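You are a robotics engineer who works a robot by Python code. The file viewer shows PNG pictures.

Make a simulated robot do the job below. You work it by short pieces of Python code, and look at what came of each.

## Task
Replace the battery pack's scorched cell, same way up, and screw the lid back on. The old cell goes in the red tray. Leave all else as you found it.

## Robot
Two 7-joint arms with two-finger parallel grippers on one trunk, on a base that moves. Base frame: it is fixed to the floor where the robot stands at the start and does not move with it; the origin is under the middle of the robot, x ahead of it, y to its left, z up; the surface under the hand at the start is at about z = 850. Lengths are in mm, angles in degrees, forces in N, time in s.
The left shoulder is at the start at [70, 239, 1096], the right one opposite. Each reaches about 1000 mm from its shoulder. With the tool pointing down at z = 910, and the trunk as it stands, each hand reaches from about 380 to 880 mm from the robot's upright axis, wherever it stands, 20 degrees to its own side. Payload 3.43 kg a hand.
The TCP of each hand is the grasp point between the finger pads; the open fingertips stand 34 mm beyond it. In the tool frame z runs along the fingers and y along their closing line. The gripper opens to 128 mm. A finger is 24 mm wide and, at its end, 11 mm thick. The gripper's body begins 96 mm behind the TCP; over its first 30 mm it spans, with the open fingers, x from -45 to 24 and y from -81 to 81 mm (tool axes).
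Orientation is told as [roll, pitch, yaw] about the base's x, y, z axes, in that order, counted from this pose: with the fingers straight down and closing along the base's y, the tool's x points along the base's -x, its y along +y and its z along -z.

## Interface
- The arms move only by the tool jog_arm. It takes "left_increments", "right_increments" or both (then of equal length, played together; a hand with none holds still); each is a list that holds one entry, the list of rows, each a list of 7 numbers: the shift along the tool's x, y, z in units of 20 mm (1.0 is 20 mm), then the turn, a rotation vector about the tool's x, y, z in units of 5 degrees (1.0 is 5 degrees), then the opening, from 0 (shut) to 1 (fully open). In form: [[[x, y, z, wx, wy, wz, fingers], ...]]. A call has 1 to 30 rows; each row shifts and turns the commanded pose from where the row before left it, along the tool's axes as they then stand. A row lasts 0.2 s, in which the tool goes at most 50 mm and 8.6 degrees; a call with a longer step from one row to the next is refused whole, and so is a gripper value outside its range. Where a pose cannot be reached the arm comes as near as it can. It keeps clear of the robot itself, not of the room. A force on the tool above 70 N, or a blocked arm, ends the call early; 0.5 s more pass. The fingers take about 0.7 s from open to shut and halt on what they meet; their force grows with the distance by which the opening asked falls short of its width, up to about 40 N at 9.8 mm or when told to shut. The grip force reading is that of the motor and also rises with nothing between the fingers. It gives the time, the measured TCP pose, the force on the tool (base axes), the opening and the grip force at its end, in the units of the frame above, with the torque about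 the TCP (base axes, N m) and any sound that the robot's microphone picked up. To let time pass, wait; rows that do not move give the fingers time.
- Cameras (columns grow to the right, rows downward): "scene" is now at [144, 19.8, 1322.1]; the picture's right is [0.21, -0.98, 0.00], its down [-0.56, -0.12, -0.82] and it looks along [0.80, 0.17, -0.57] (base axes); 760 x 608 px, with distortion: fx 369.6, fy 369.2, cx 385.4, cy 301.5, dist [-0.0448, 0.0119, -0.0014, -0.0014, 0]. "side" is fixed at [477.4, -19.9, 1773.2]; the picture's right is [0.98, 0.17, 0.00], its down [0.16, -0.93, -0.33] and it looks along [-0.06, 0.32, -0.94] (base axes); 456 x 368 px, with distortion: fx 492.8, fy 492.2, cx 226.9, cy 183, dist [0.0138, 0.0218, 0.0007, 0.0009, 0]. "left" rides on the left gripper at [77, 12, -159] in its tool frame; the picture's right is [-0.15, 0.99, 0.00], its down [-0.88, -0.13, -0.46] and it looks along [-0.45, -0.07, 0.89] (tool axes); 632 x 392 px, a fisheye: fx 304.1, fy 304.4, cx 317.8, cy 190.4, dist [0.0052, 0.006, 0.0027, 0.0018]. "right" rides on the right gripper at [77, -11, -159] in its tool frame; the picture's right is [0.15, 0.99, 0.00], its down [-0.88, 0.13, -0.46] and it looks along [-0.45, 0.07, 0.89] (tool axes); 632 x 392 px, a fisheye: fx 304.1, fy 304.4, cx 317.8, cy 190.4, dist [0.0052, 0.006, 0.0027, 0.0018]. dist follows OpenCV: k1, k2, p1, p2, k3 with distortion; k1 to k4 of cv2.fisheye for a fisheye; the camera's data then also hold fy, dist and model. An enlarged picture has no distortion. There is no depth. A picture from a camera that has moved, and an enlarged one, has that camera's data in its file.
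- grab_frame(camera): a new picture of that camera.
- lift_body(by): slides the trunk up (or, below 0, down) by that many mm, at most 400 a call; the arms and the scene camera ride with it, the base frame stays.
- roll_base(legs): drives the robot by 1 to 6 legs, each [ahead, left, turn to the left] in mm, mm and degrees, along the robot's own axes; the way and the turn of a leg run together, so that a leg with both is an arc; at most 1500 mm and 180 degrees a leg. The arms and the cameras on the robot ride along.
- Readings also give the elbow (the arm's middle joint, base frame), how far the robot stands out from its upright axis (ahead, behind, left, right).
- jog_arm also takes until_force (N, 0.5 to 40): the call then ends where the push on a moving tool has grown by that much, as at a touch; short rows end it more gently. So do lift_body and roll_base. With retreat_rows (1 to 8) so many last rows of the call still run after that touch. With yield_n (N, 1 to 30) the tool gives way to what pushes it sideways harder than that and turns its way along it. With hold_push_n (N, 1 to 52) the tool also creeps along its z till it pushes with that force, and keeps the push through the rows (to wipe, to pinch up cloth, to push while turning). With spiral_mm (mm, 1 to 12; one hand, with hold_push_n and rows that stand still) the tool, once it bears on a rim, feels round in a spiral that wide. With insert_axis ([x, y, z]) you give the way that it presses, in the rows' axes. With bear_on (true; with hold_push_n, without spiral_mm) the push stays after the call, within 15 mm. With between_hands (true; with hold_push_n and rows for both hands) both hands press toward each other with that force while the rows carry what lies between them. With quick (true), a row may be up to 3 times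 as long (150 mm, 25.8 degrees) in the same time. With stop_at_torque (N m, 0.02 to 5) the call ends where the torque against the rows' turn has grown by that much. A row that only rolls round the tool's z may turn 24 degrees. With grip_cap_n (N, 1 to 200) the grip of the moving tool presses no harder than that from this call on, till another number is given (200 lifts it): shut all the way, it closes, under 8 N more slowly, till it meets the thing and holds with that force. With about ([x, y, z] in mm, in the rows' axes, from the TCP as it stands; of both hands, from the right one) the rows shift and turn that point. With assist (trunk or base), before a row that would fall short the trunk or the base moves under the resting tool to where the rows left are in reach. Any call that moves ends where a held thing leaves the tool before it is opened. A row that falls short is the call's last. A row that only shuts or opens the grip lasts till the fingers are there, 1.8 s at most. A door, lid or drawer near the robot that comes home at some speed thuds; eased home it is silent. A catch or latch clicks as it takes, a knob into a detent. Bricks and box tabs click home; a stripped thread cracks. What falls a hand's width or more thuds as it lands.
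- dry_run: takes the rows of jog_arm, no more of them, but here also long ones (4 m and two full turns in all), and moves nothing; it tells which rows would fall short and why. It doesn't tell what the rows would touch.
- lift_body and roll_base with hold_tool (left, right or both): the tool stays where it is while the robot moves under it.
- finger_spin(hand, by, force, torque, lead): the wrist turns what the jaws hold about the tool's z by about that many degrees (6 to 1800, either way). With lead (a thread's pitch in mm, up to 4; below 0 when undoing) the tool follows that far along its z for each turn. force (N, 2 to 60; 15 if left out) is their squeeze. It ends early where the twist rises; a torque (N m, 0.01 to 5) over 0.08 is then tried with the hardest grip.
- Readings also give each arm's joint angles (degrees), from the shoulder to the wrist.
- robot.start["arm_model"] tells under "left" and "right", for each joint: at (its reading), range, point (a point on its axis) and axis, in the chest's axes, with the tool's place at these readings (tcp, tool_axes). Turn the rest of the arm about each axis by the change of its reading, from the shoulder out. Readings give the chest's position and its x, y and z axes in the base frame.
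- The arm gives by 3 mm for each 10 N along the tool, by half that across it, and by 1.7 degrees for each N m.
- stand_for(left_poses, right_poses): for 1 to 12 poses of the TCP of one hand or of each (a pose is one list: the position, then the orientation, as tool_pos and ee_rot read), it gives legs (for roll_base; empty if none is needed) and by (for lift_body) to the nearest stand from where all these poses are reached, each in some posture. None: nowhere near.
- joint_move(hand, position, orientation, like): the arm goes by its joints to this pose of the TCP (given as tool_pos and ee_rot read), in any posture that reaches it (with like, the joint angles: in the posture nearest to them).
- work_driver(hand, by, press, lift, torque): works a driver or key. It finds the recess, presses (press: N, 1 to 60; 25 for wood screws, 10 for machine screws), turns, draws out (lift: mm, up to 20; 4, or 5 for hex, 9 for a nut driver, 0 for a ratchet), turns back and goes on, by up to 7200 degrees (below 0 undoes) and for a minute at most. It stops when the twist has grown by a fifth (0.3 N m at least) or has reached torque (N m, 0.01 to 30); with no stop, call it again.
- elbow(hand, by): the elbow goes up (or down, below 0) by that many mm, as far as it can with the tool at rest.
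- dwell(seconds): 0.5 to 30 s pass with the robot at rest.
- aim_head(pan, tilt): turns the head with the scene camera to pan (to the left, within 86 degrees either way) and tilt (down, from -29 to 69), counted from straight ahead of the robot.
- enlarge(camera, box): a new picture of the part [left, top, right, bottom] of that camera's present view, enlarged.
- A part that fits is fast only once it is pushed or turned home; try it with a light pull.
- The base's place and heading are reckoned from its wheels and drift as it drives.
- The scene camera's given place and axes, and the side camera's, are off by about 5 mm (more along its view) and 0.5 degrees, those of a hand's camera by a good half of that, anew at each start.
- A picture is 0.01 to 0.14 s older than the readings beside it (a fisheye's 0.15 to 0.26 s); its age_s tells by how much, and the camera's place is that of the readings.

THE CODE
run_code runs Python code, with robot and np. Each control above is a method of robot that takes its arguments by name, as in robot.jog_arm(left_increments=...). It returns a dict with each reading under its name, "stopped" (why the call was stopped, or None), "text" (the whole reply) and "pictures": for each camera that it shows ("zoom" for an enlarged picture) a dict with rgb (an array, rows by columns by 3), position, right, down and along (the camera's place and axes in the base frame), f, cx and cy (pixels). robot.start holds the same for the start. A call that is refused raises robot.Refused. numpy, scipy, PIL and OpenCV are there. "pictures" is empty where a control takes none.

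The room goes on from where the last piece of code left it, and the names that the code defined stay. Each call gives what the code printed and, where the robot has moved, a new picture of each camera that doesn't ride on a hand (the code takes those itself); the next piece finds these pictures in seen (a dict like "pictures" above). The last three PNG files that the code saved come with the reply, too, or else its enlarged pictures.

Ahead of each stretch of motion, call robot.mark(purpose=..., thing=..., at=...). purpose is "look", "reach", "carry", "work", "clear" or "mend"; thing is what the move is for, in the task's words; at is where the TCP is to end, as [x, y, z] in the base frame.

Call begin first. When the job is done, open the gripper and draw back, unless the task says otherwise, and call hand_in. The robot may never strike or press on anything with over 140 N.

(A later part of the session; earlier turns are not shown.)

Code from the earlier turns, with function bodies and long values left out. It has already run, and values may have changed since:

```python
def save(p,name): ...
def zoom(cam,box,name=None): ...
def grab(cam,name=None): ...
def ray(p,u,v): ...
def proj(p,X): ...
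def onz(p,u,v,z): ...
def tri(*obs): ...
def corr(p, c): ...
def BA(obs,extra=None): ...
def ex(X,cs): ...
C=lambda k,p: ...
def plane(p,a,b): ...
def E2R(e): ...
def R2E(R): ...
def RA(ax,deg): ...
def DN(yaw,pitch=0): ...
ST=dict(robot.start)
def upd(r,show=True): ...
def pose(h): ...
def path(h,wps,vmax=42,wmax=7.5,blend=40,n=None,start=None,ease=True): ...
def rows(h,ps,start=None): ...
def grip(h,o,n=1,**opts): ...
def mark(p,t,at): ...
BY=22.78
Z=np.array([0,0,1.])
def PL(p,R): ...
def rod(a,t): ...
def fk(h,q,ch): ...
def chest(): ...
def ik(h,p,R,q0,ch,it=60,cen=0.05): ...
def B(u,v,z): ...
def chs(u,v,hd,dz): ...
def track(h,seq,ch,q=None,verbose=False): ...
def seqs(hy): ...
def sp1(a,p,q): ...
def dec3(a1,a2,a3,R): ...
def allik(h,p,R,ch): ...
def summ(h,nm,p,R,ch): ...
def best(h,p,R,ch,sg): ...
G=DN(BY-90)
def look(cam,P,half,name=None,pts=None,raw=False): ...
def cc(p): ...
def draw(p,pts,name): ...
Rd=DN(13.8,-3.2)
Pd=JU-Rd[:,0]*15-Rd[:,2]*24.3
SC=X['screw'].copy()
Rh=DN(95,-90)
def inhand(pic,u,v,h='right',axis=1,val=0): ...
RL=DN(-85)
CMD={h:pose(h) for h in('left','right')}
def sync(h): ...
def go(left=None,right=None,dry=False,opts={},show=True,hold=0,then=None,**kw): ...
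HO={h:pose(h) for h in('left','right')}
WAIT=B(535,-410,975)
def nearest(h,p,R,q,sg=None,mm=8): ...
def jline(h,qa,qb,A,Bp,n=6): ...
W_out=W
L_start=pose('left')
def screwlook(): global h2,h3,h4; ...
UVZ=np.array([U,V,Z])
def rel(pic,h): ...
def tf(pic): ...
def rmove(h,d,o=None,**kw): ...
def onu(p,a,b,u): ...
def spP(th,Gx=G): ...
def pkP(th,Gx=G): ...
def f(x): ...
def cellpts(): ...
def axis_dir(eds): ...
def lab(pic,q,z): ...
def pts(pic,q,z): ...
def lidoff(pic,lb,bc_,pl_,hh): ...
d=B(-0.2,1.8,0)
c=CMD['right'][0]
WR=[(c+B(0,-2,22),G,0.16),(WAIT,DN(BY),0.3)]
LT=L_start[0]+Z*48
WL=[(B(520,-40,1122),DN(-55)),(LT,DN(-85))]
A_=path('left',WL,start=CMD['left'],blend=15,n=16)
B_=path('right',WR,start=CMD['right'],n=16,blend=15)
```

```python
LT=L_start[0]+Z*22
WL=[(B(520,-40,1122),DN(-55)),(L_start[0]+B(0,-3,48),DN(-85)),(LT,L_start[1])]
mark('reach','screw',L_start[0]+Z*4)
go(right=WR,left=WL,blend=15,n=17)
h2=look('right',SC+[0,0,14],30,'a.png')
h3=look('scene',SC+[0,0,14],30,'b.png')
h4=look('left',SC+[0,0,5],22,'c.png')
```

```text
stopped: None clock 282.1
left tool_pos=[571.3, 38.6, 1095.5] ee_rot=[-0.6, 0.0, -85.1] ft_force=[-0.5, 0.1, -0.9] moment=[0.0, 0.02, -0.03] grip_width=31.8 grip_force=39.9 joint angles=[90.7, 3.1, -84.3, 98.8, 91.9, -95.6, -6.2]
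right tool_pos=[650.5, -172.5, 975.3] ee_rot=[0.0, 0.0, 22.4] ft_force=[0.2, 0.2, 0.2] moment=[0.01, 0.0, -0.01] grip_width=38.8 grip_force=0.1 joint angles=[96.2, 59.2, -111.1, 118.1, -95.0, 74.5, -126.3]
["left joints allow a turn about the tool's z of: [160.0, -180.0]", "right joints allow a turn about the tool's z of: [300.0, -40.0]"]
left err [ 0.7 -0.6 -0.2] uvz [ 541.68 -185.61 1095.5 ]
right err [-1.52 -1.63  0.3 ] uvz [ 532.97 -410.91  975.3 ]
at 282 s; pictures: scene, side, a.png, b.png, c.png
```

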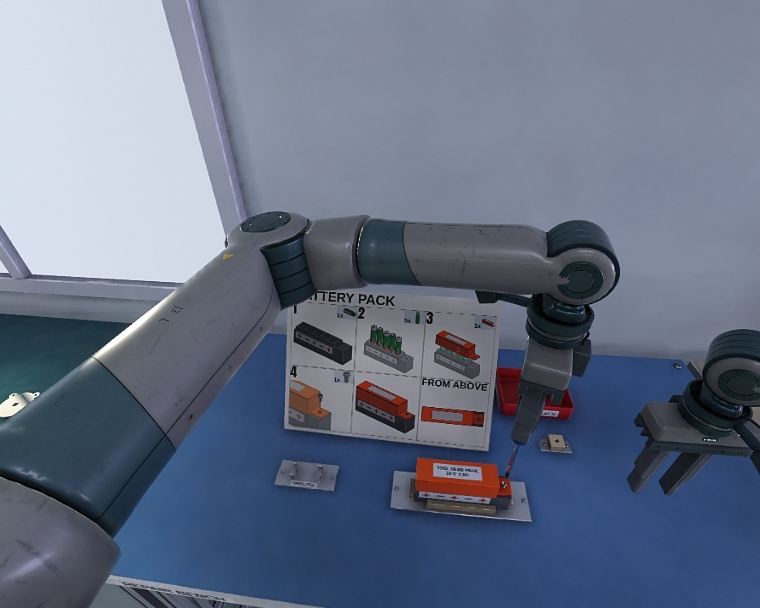

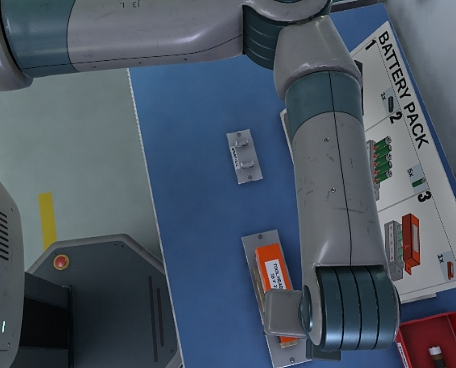

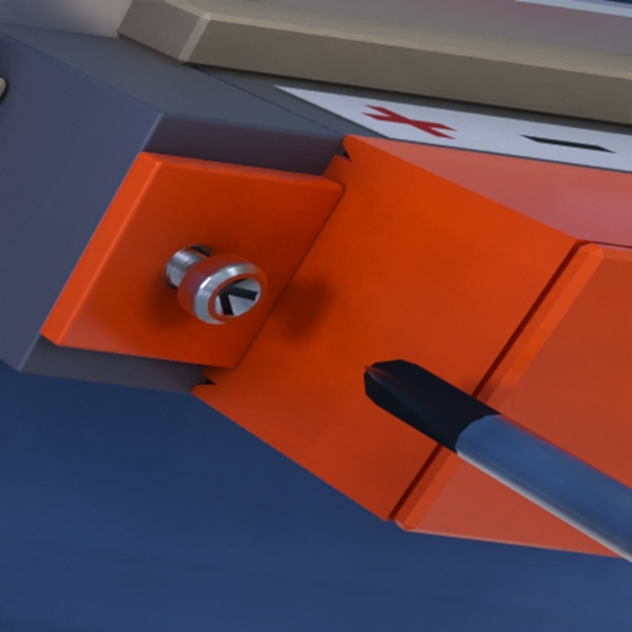

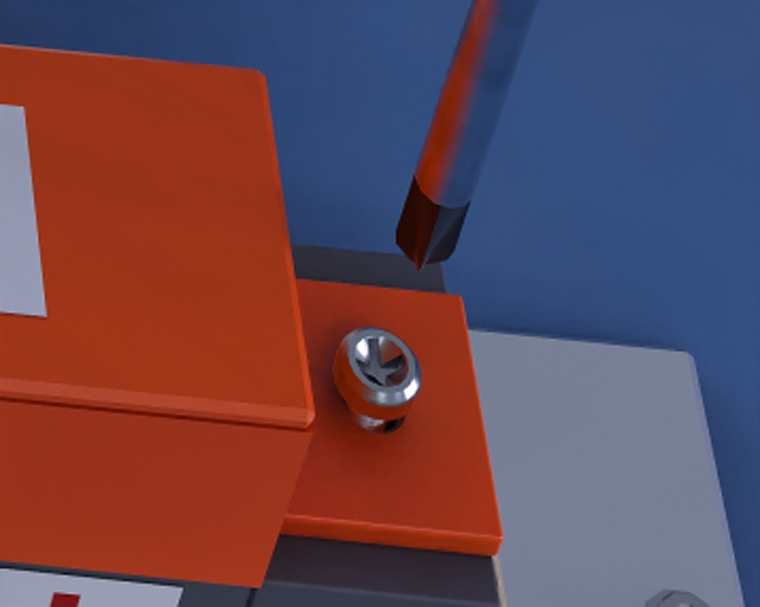

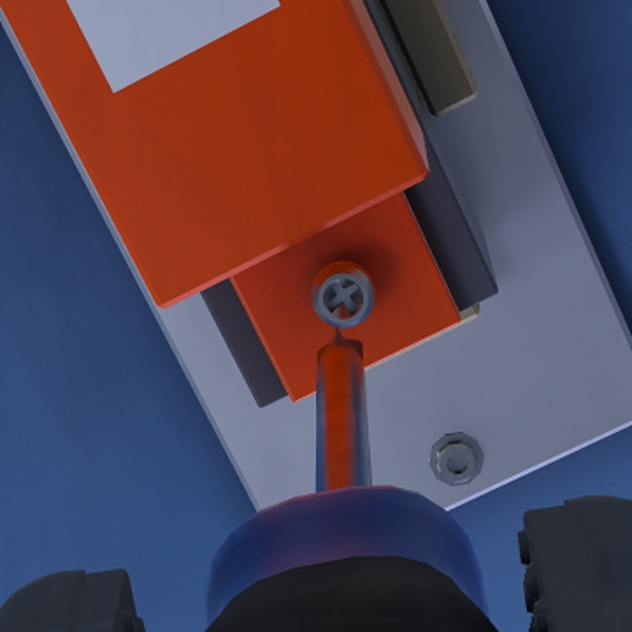

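```python
sc=tri((cc(h2),234,295),(cc(h3),382,360),(cc(h4),344,296)); tp=tri((cc(h2),367,378),(cc(h3),421,256),(cc(h4),341,347)); print(sc,tp,UVZ@(sc[0]-tp[0]))
d=sc[0]-tp[0]+Z*5
rmove('left',d,vmax=8)
screwlook()
```

```text
(array([571.52,  37.1 , 906.58]), array([1.81, 3.16, 2.95])) (array([571.47,  36.09, 929.26]), array([1.54, 2.66, 2.14])) [  0.43   0.91 -22.68]
stopped: None clock 283.4
left tool_pos=[571.5, 40.5, 1078.2] ee_rot=[-0.6, 0.0, -85.1] ft_force=[0.0, -1.0, -0.2] moment=[-0.01, -0.02, -0.04] grip_width=31.8 grip_force=39.9 joint angles=[89.2, 3.4, -85.3, 99.2, 90.3, -94.6, -6.2]
right tool_pos=[650.4, -172.8, 974.9] ee_rot=[0.0, 0.0, 22.4] ft_force=[0.4, 1.0, -0.1] moment=[0.01, -0.04, 0.01] grip_width=38.8 grip_force=0.1 joint angles=[96.2, 59.2, -111.2, 118.1, -95.1, 74.4, -126.3]
["left joints allow a turn about the tool's z of: [160.0, -180.0]"]
left err [0.85 0.3  0.18] uvz [ 542.6  -183.94 1078.2 ]
at 283 s; pictures: scene, side, a.png, b.png, c.png
```

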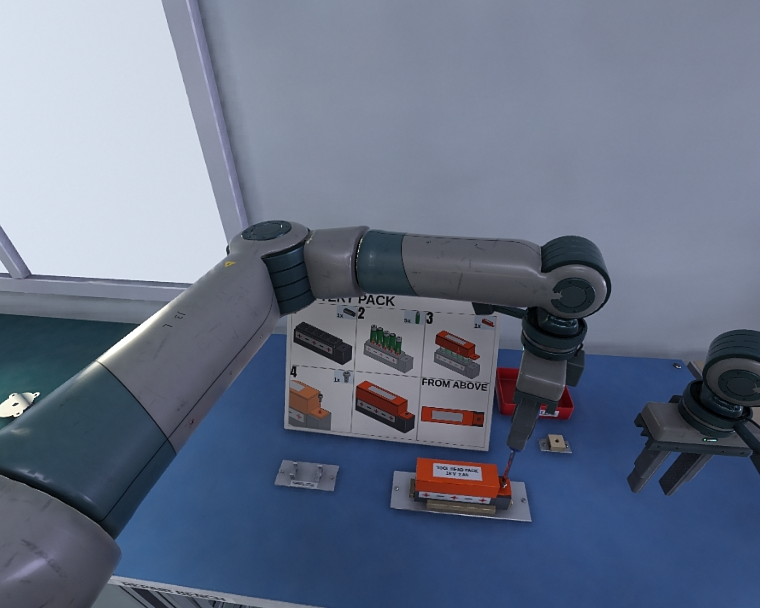

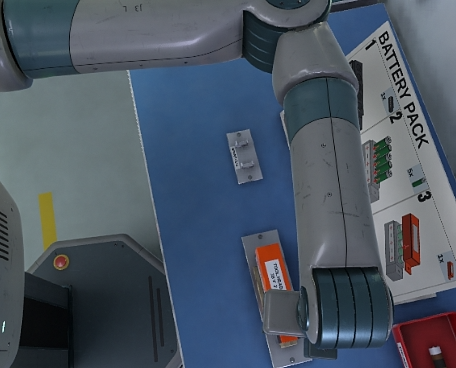

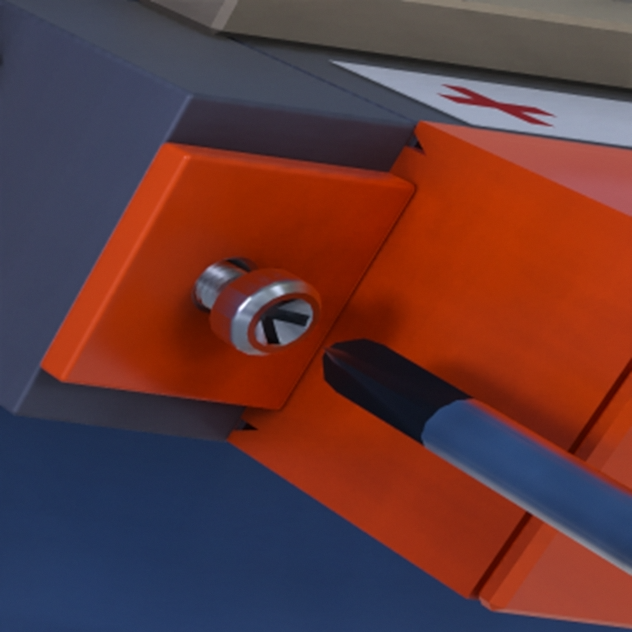

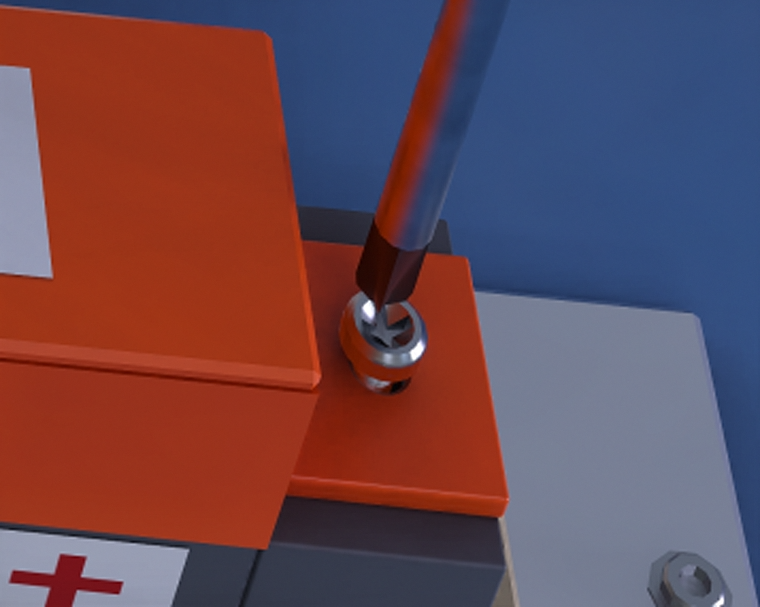

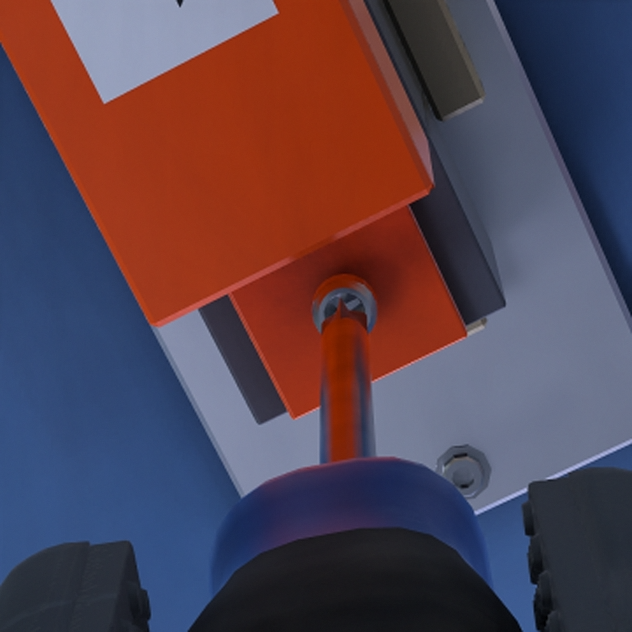

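```python
mark('work','screw',pose('left')[0]-Z*8)
r=upd(robot.work_driver(hand='left',by=2400,press=10,lift=4)); sync('left')
screwlook()
```

```text
stopped: None clock 333.2
left tool_pos=[570.5, 36.2, 1073.5] ee_rot=[0.1, 1.1, 153.6] ft_force=[-0.1, -0.8, -0.7] moment=[-0.01, 0.03, -0.01] grip_width=31.6 grip_force=39.5 joint angles=[87.9, 3.3, -84.4, 100.4, 87.7, -94.9, -126.6]
right tool_pos=[650.6, -172.8, 975.1] ee_rot=[0.0, 0.0, 22.4] ft_force=[-0.3, 0.6, 0.0] moment=[0.01, -0.01, 0.03] grip_width=38.8 grip_force=0.0 joint angles=[96.1, 59.2, -111.2, 118.1, -95.2, 74.4, -126.3]
['turned: 774.0']
at 333 s; pictures: scene, side, a.png, b.png, c.png
```

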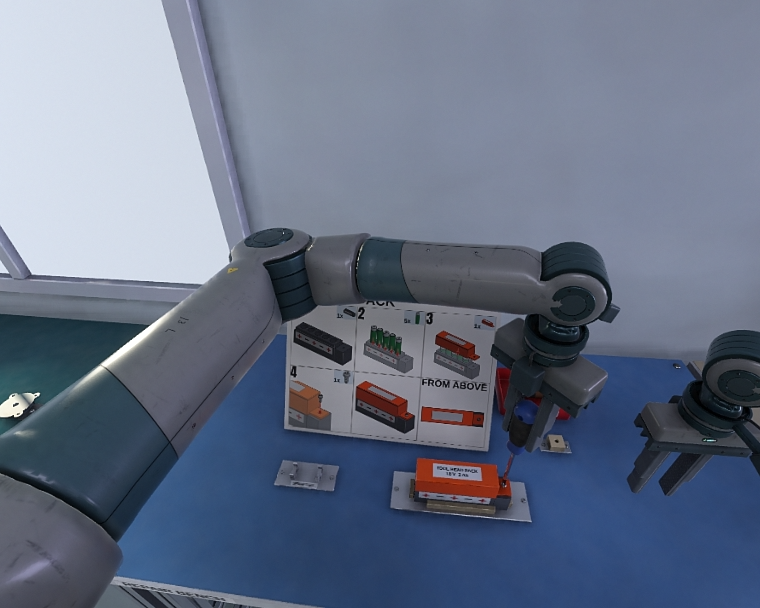

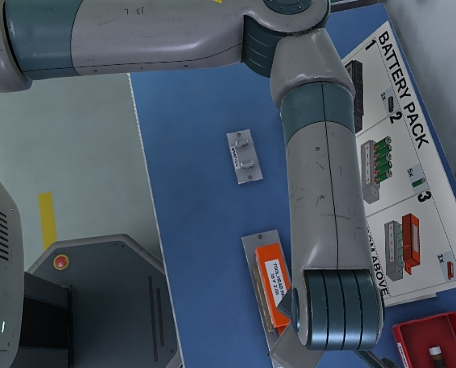

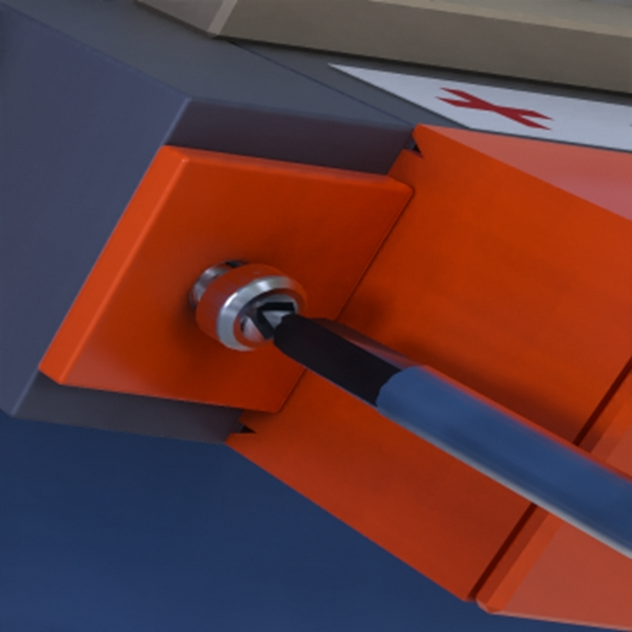

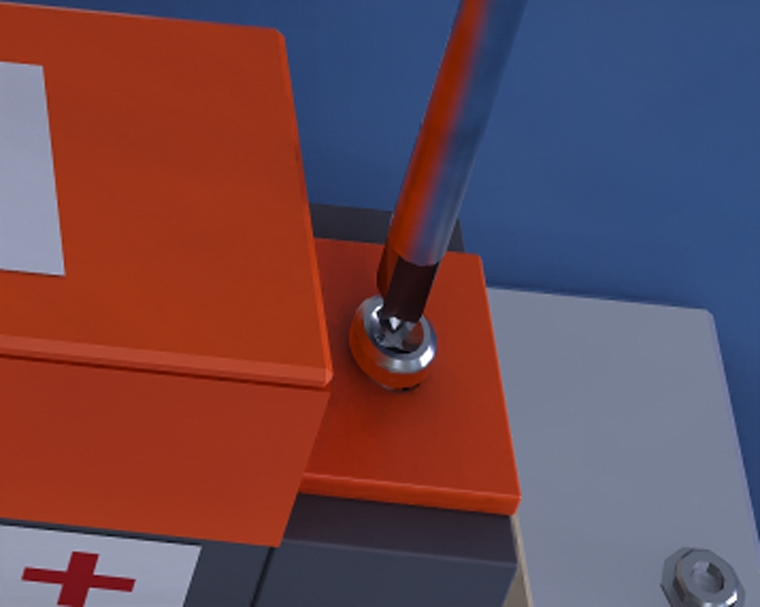

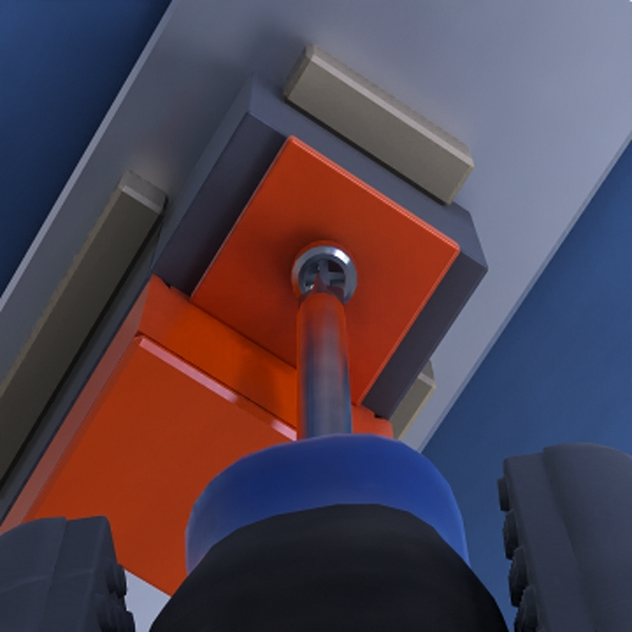

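```python
r=upd(robot.work_driver(hand='left',by=1500,press=10,lift=4)); sync('left')
screwlook()
```

```text
stopped: None clock 381.4
left tool_pos=[569.4, 36.6, 1073.8] ee_rot=[0.1, 1.4, 173.4] ft_force=[-0.8, -0.1, -1.0] moment=[-0.01, -0.03, 0.02] grip_width=31.5 grip_force=39.6 joint angles=[87.2, 3.2, -84.0, 100.9, 86.7, -95.7, -106.3]
right tool_pos=[650.5, -172.9, 975.1] ee_rot=[0.0, 0.0, 22.4] ft_force=[0.5, -0.6, -0.5] moment=[0.0, 0.01, -0.01] grip_width=38.8 grip_force=0.1 joint angles=[96.1, 59.2, -111.2, 118.0, -95.2, 74.3, -126.3]
['turned: 907.0']
at 381 s; pictures: scene, side, a.png, b.png, c.png
```

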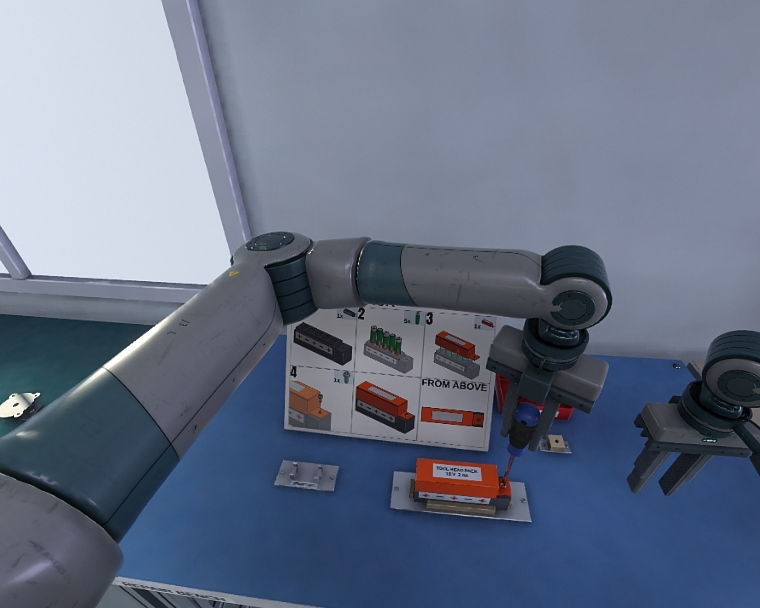

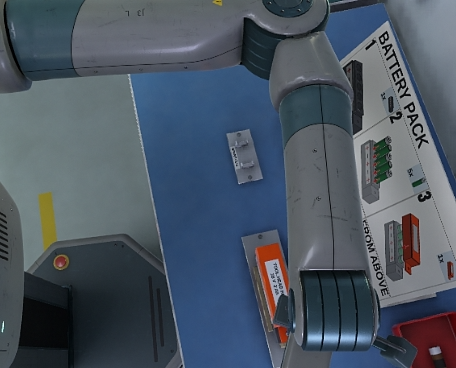

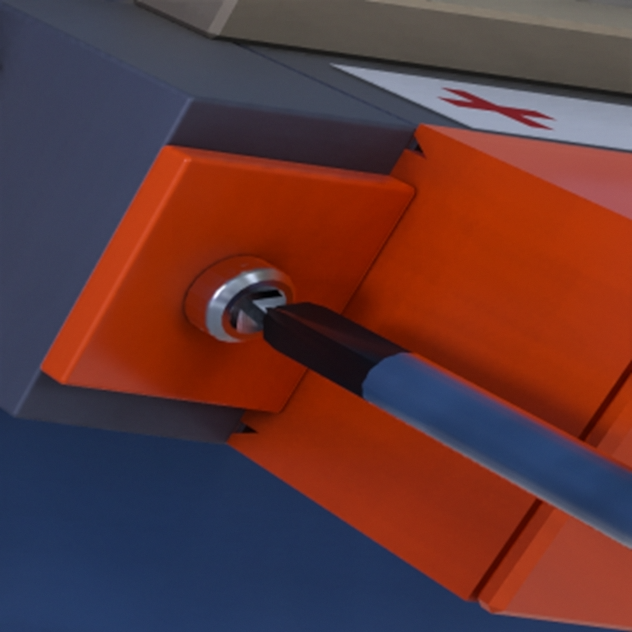

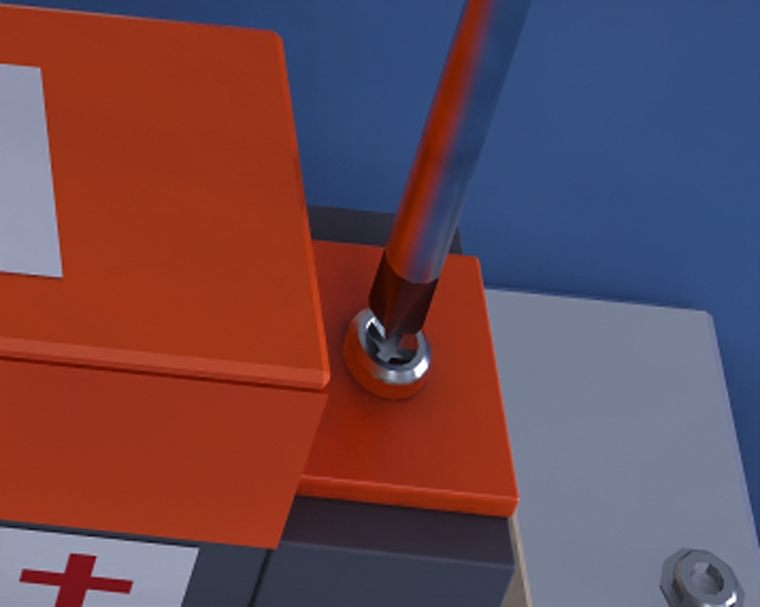

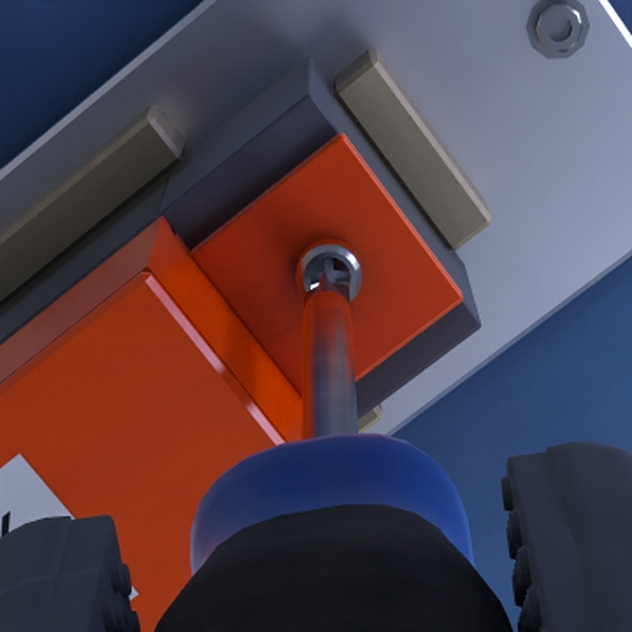

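```python
r=upd(robot.work_driver(hand='left',by=600,press=10,lift=4)); sync('left')
screwlook()
```

```text
stopped: the twist has grown clock 398.1
left tool_pos=[571.3, 35.3, 1066.8] ee_rot=[-0.3, 1.6, -17.8] ft_force=[0.5, -0.4, 1.1] moment=[-0.06, 0.05, 0.05] grip_width=31.5 grip_force=40.0 joint angles=[85.3, 2.1, -81.9, 97.9, 87.8, -98.9, 60.5]
right tool_pos=[651.6, -170.7, 975.7] ee_rot=[0.0, 0.0, 22.4] ft_force=[-0.1, 0.5, -0.3] moment=[0.02, 0.01, -0.02] grip_width=38.8 grip_force=0.1 joint angles=[96.5, 59.2, -111.0, 118.1, -94.7, 74.8, -126.4]
['turned: 185.0', 'stopped: the twist has grown']
at 398 s; pictures: scene, side, a.png, b.png, c.png
```

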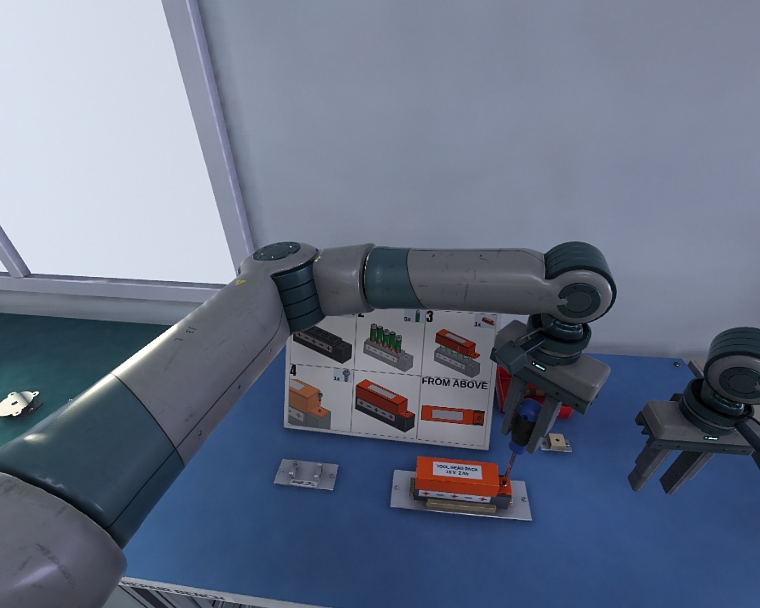

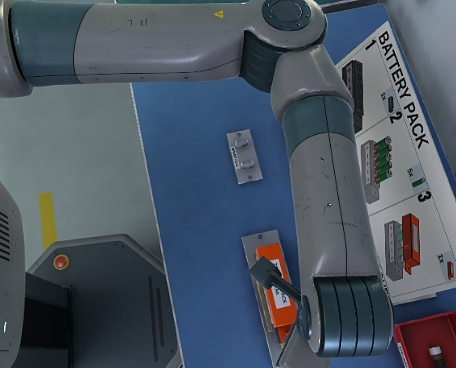

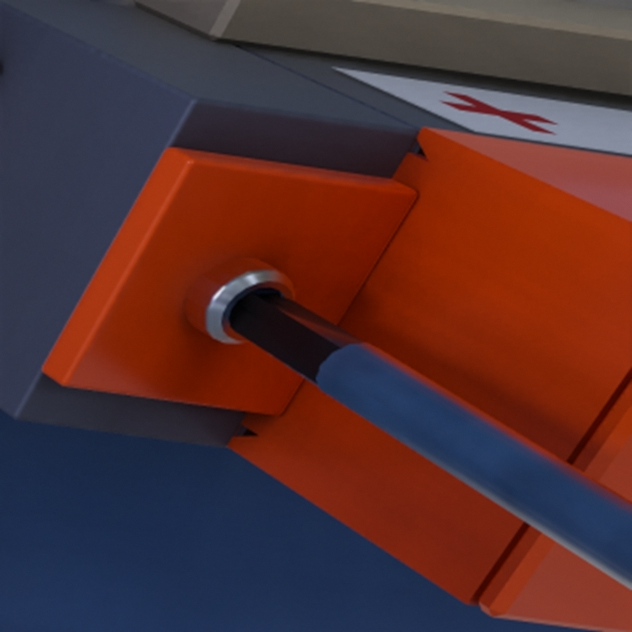

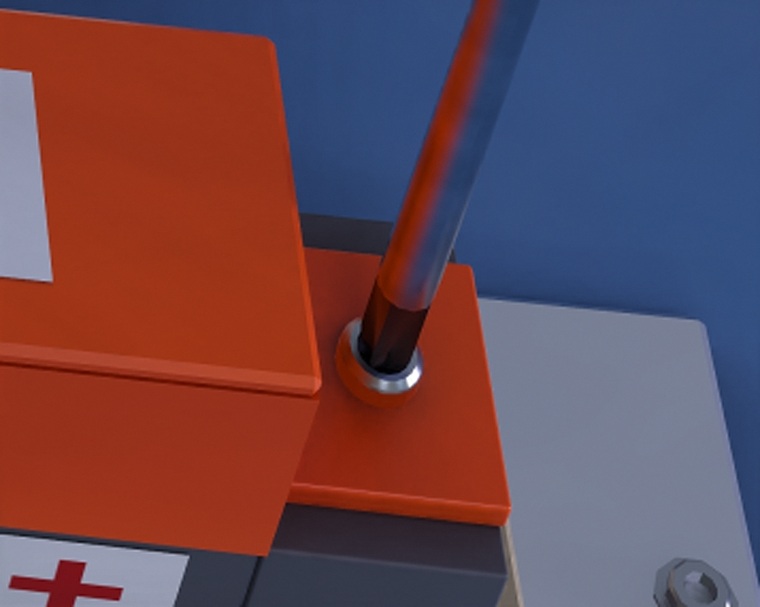

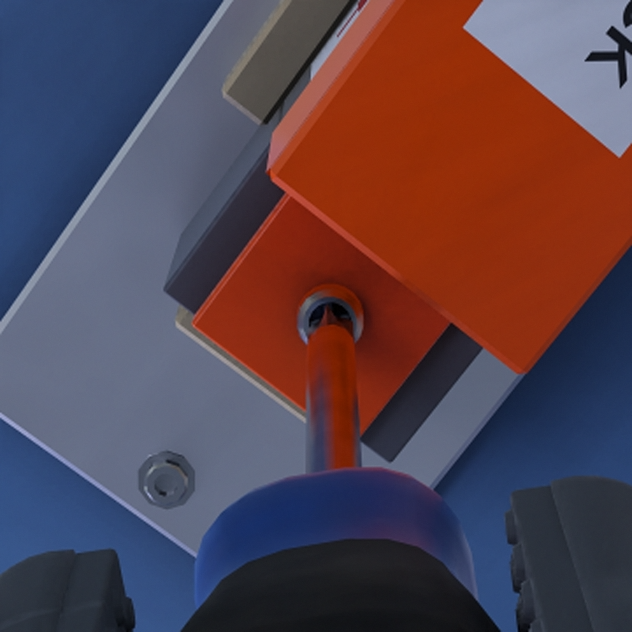

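```python
sync('left'); sync('right')
c,Rc=CMD['left']
WL=[(c+Z*14,Rc),(HO['left'][0],HO['left'][1])]
Ph2=np.array([571.6,14.0,1066.8]); 
WR=[(w[0],w[1],0.38) for w in W_out[-2:0:-1]]+[(Ph2-Rh[:,2]*55,Rh,0.38),(Ph2-Rh[:,2]*38,Rh,0.38)]
r=go(left=WL,right=WR,dry=True,blend=25)
n=len(path('right',WR,start=CMD['right'],blend=25))
A_=path('left',WL,start=CMD['left'],blend=25,n=n)
print([(np.round(a[0]-c,1).tolist(),round(R2E(a[1])[2])) for a in A_[:4]])
```

```text
17 rows: every row is in reach
[([-0.0, 0.0, 10.6], -18), ([-0.1, 0.3, 16.0], -22), ([-0.2, 0.7, 18.2], -26), ([-0.3, 1.1, 20.5], -31)]
at 398 s; pictures: scene, side
```

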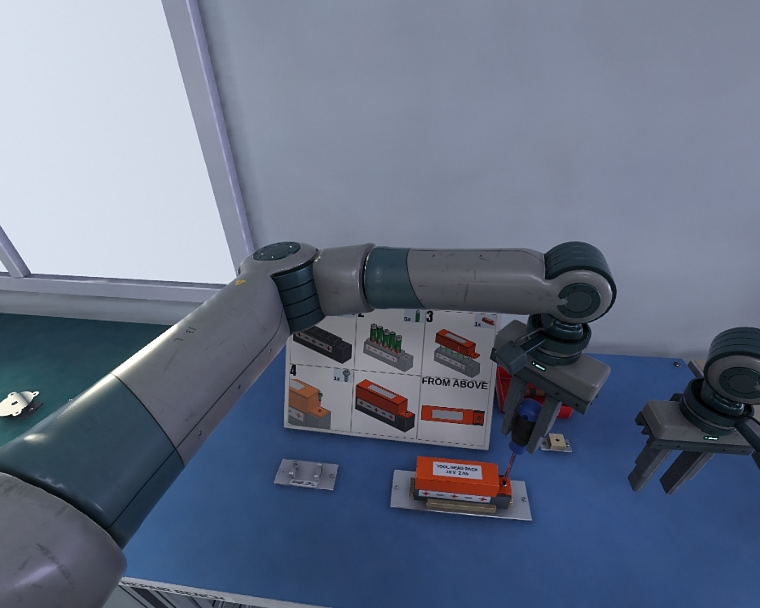

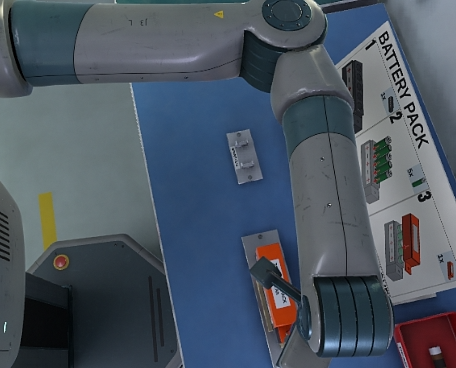

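```python
WR=WR[:-1]+[(Ph2-Rh[:,2]*48,Rh,0.38)]
mark('carry','screwdriver',HO['left'][0])
go(left=WL,right=WR,blend=25)
AXn=pose('left')[0]
aa=look('right',AXn+[0,0,-60],110,'a.png')
bb=look('scene',AXn+[0,0,-60],90,'b.png')
ccc=look('left',SC,25,'c.png')
```

```text
stopped: None clock 402.6
left tool_pos=[568.0, 42.2, 1114.8] ee_rot=[-0.4, -0.4, -84.6] ft_force=[-0.8, -0.7, -0.8] moment=[0.01, 0.03, 0.01] grip_width=31.5 grip_force=40.0 joint angles=[91.1, 3.6, -82.6, 99.7, 92.6, -96.9, -5.2]
right tool_pos=[573.5, -36.1, 1065.4] ee_rot=[-177.6, -89.5, -87.1] ft_force=[0.1, 0.6, -0.1] moment=[0.0, -0.05, 0.0] grip_width=48.3 grip_force=0.0 joint angles=[88.1, 66.8, -128.9, 117.5, -145.0, -40.0, -154.0]
["left joints allow a turn about the tool's z of: [160.0, -180.0]", "right joints allow a turn about the tool's z of: [330.0, -30.0]"]
left err [-1.6  0.9 -0.2] uvz [ 540.03 -181.02 1114.8 ]
right err [-2.28 -2.28 -1.4 ] uvz [ 514.79 -255.34 1065.4 ]
at 403 s; pictures: scene, side, a.png, b.png, c.png
```

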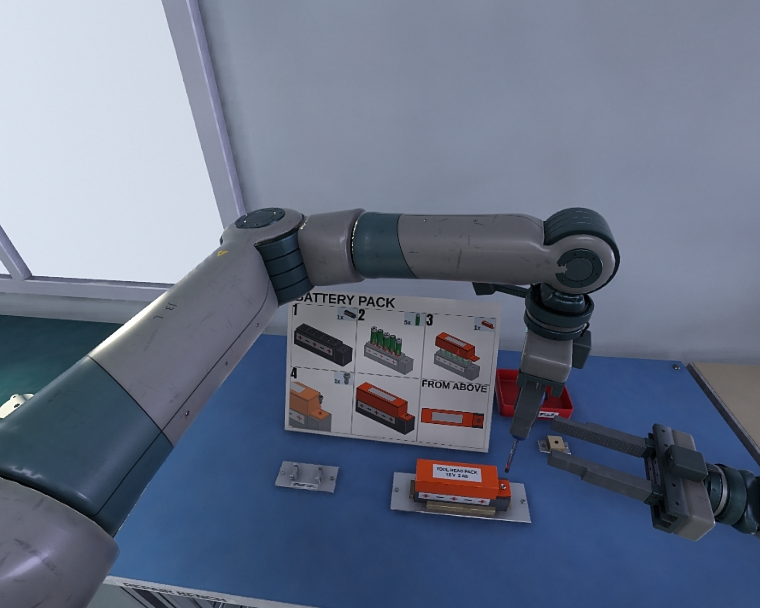

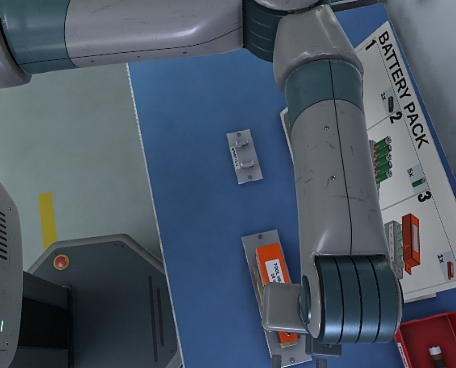

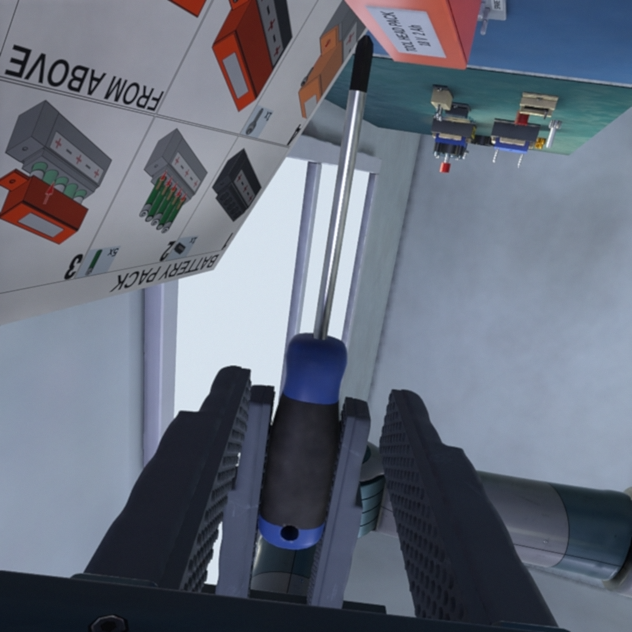

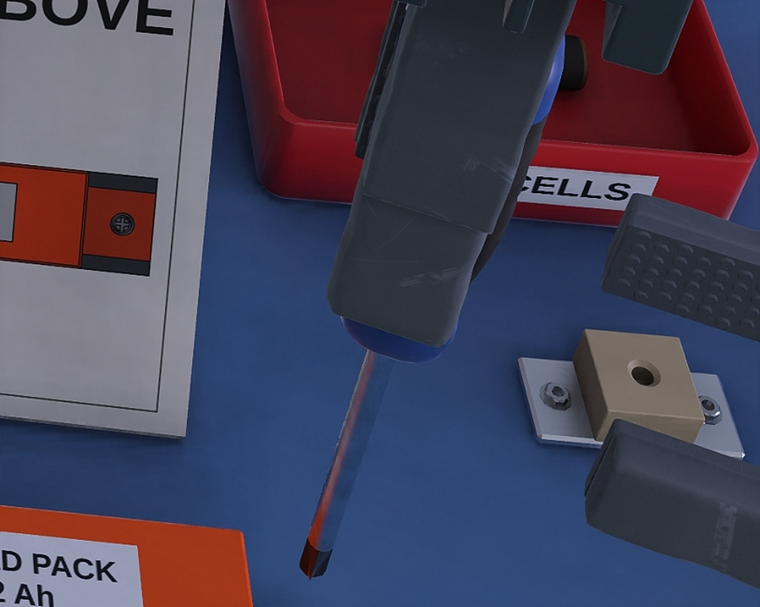

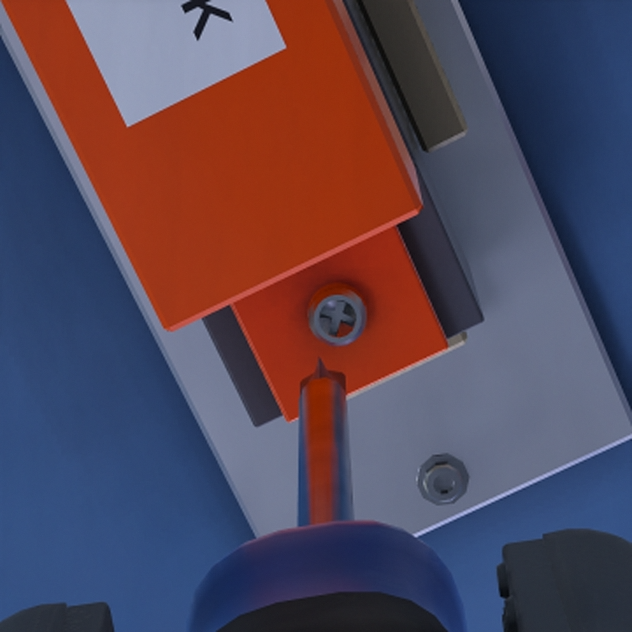

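```python
T=tf(aa); ju=onz(T,320,339,75); print(ju,onz(T,367,36,75))
pr,Rr_=pose('right'); d=Rr_@np.array([ju[0]-15,ju[1],50.5]); print(d)
mark('reach','screwdriver',pr+d)
rmove('right',d,0.32,vmax=20)
aa=look('right',AXn+[0,0,-60],110,'a.png')
bb=look('scene',AXn+[0,0,-50],70,'b.png')
```

```text
[15.07 -1.15 75.  ] [118.63  -0.7   75.  ]
[-3.52 50.39  0.37]
stopped: None clock 404.0
left tool_pos=[567.8, 41.8, 1115.3] ee_rot=[-0.3, -0.2, -84.5] ft_force=[1.0, 0.5, -1.2] moment=[0.03, -0.03, -0.01] grip_width=31.5 grip_force=40.3 joint angles=[91.3, 3.6, -82.5, 99.7, 92.7, -97.0, -5.1]
right tool_pos=[571.0, 15.7, 1068.6] ee_rot=[157.5, -89.6, -62.1] ft_force=[0.2, -0.7, -0.2] moment=[-0.03, 0.01, 0.0] grip_width=41.3 grip_force=0.0 joint angles=[82.9, 61.8, -121.3, 119.0, -139.4, -33.2, -158.0]
["right joints allow a turn about the tool's z of: [340.0, -30.0]"]
right err [-1.27 -0.87  1.43] uvz [ 532.54 -206.61 1068.6 ]
at 404 s; pictures: scene, side, a.png, b.png
```

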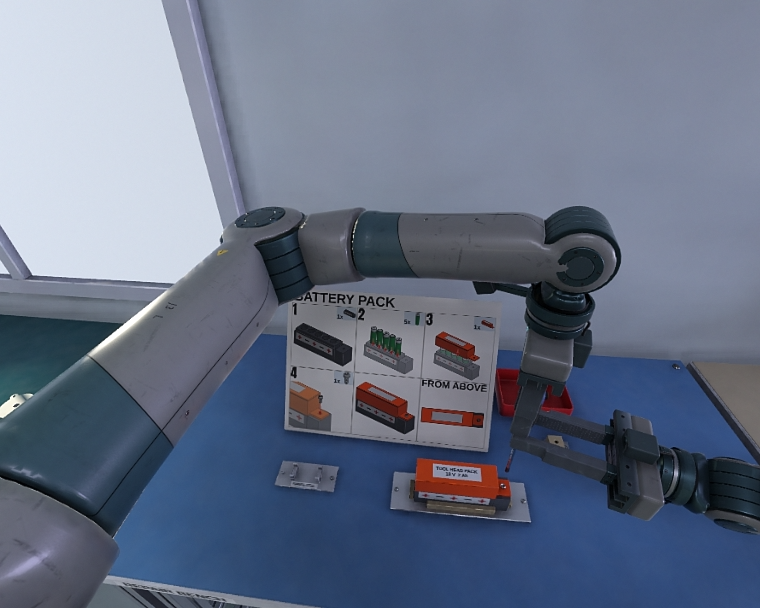

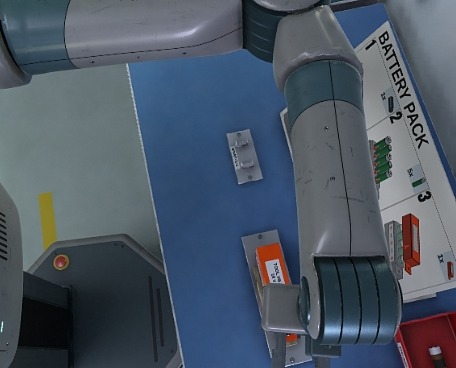

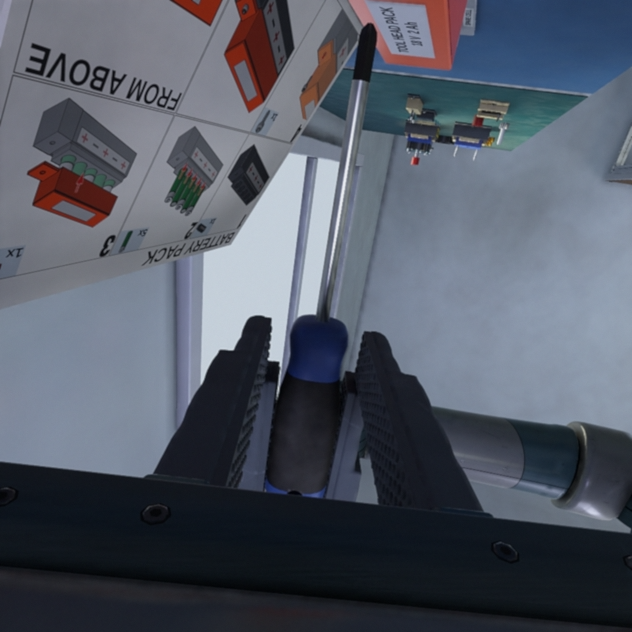

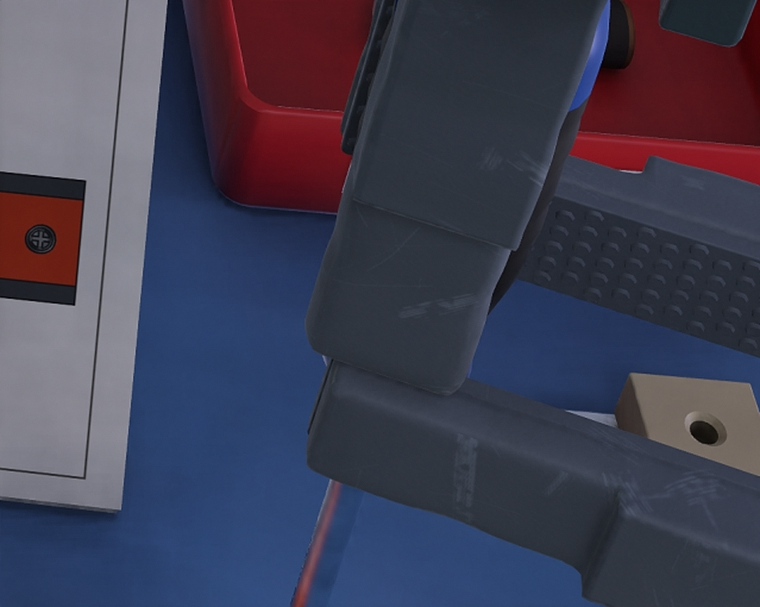

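```python
rmove('right',[0,0,-1.5],0.28,n=1,then=0.0,opts=dict(grip_cap_n=200))
assert 23<ST['right_grip_width']<29
LHOME=B(480,190,1130)
mark('clear','screwdriver',LHOME)
grip('left',0.45)
aa=look('right',AXn+[0,0,-60],110,'a.png')
bb=look('scene',AXn+[0,0,-60],90,'b.png')
c,Rc=CMD['left']
WL=[(c+RL[:,0]*70,RL,0.6),(LHOME,DN(-60),1.0)]
WR=[(Pd+[-10,0,65],Rd),(Pd+Z*14,Rd)]
r=go(left=WL,right=WR,dry=True)
n=len(path('right',WR,start=CMD['right']))
for a,b in list(zip(path('left',WL,start=CMD['left'],n=n),path('right',WR,start=CMD['right']))): print(np.round(UVZ@a[0]),'handle top',np.round(UVZ@(b[0]+b[1]@[-85,0,25])),'tip',np.round(UVZ@(b[0]+b[1]@[118,0,25])))
```

```text
stopped: None clock 404.7
left tool_pos=[567.8, 41.5, 1112.7] ee_rot=[-0.3, -0.2, -84.5] ft_force=[1.3, -0.7, -3.9] moment=[0.05, -0.01, -0.04] grip_width=31.5 grip_force=39.9 joint angles=[91.2, 3.6, -82.6, 99.7, 92.6, -96.9, -5.2]
right tool_pos=[570.8, 15.6, 1066.7] ee_rot=[161.2, -89.5, -65.6] ft_force=[-1.3, 0.1, 1.9] moment=[0.04, -0.01, 0.05] grip_width=25.8 grip_force=40.0 joint angles=[82.6, 61.8, -121.3, 118.8, -139.5, -33.5, -158.1]
["right joints allow a turn about the tool's z of: [340.0, -30.0]"]
right err [-1.47 -0.97  1.03] uvz [ 532.32 -206.63 1066.7 ]
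stopped: None clock 405.3
left tool_pos=[568.6, 41.1, 1114.8] ee_rot=[-0.5, -0.1, -84.6] ft_force=[-0.2, 0.8, -0.1] moment=[0.0, 0.02, 0.0] grip_width=57.4 grip_force=0.0 joint angles=[91.3, 3.5, -82.5, 99.5, 92.7, -97.0, -5.2]
right tool_pos=[571.4, 13.8, 1065.6] ee_rot=[146.0, -89.6, -50.6] ft_force=[0.3, -0.1, -0.1] moment=[-0.02, 0.01, 0.0] grip_width=25.8 grip_force=40.3 joint angles=[82.6, 61.8, -121.3, 118.8, -139.5, -33.5, -158.1]
["left joints allow a turn about the tool's z of: [160.0, -180.0]"]
18 rows: every row is in reach
[ 544. -173. 1115.] handle top [ 551. -189. 1146.] tip [ 543. -194.  944.]
[ 551. -151. 1115.] handle top [ 571. -204. 1136.] tip [ 544. -218.  935.]
[ 557. -129. 1115.] handle top [ 591. -219. 1125.] tip [ 545. -242.  928.]
[ 557. -107. 1116.] handle top [ 611. -236. 1113.] tip [ 546. -265.  923.]
[ 554.  -84. 1117.] handle top [ 631. -253. 1100.] tip [ 547. -287.  918.]
[ 548.  -62. 1118.] handle top [ 650. -271. 1086.] tip [ 548. -309.  915.]
[ 542.  -40. 1119.] handle top [ 669. -290. 1071.] tip [ 549. -329.  912.]
[ 536.  -18. 1120.] handle top [ 686. -311. 1056.] tip [ 550. -348.  911.]
[ 530.    4. 1121.] handle top [ 703. -332. 1041.] tip [ 552. -366.  910.]
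[ 524.   27. 1122.] handle top [ 719. -353. 1025.] tip [ 554. -384.  910.]
[ 518.   49. 1123.] handle top [ 734. -376. 1009.] tip [ 558. -400.  911.]
[ 512.   71. 1124.] handle top [ 747. -399.  994.] tip [ 562. -415.  912.]
[ 506.   93. 1125.] handle top [ 760. -423.  978.] tip [ 567. -429.  914.]
[ 500.  116. 1126.] handle top [ 771. -448.  963.] tip [ 573. -443.  916.]
[ 494.  138. 1127.] handle top [ 781. -473.  947.] tip [ 581. -455.  918.]
[ 488.  160. 1129.] handle top [ 790. -495.  930.] tip [ 589. -466.  915.]
[ 482.  182. 1130.] handle top [ 797. -502.  895.] tip [ 597. -471.  884.]
[ 480.  190. 1130.] handle top [ 800. -504.  881.] tip [ 600. -472.  870.]
at 405 s; pictures: scene, side, a.png, b.png
```

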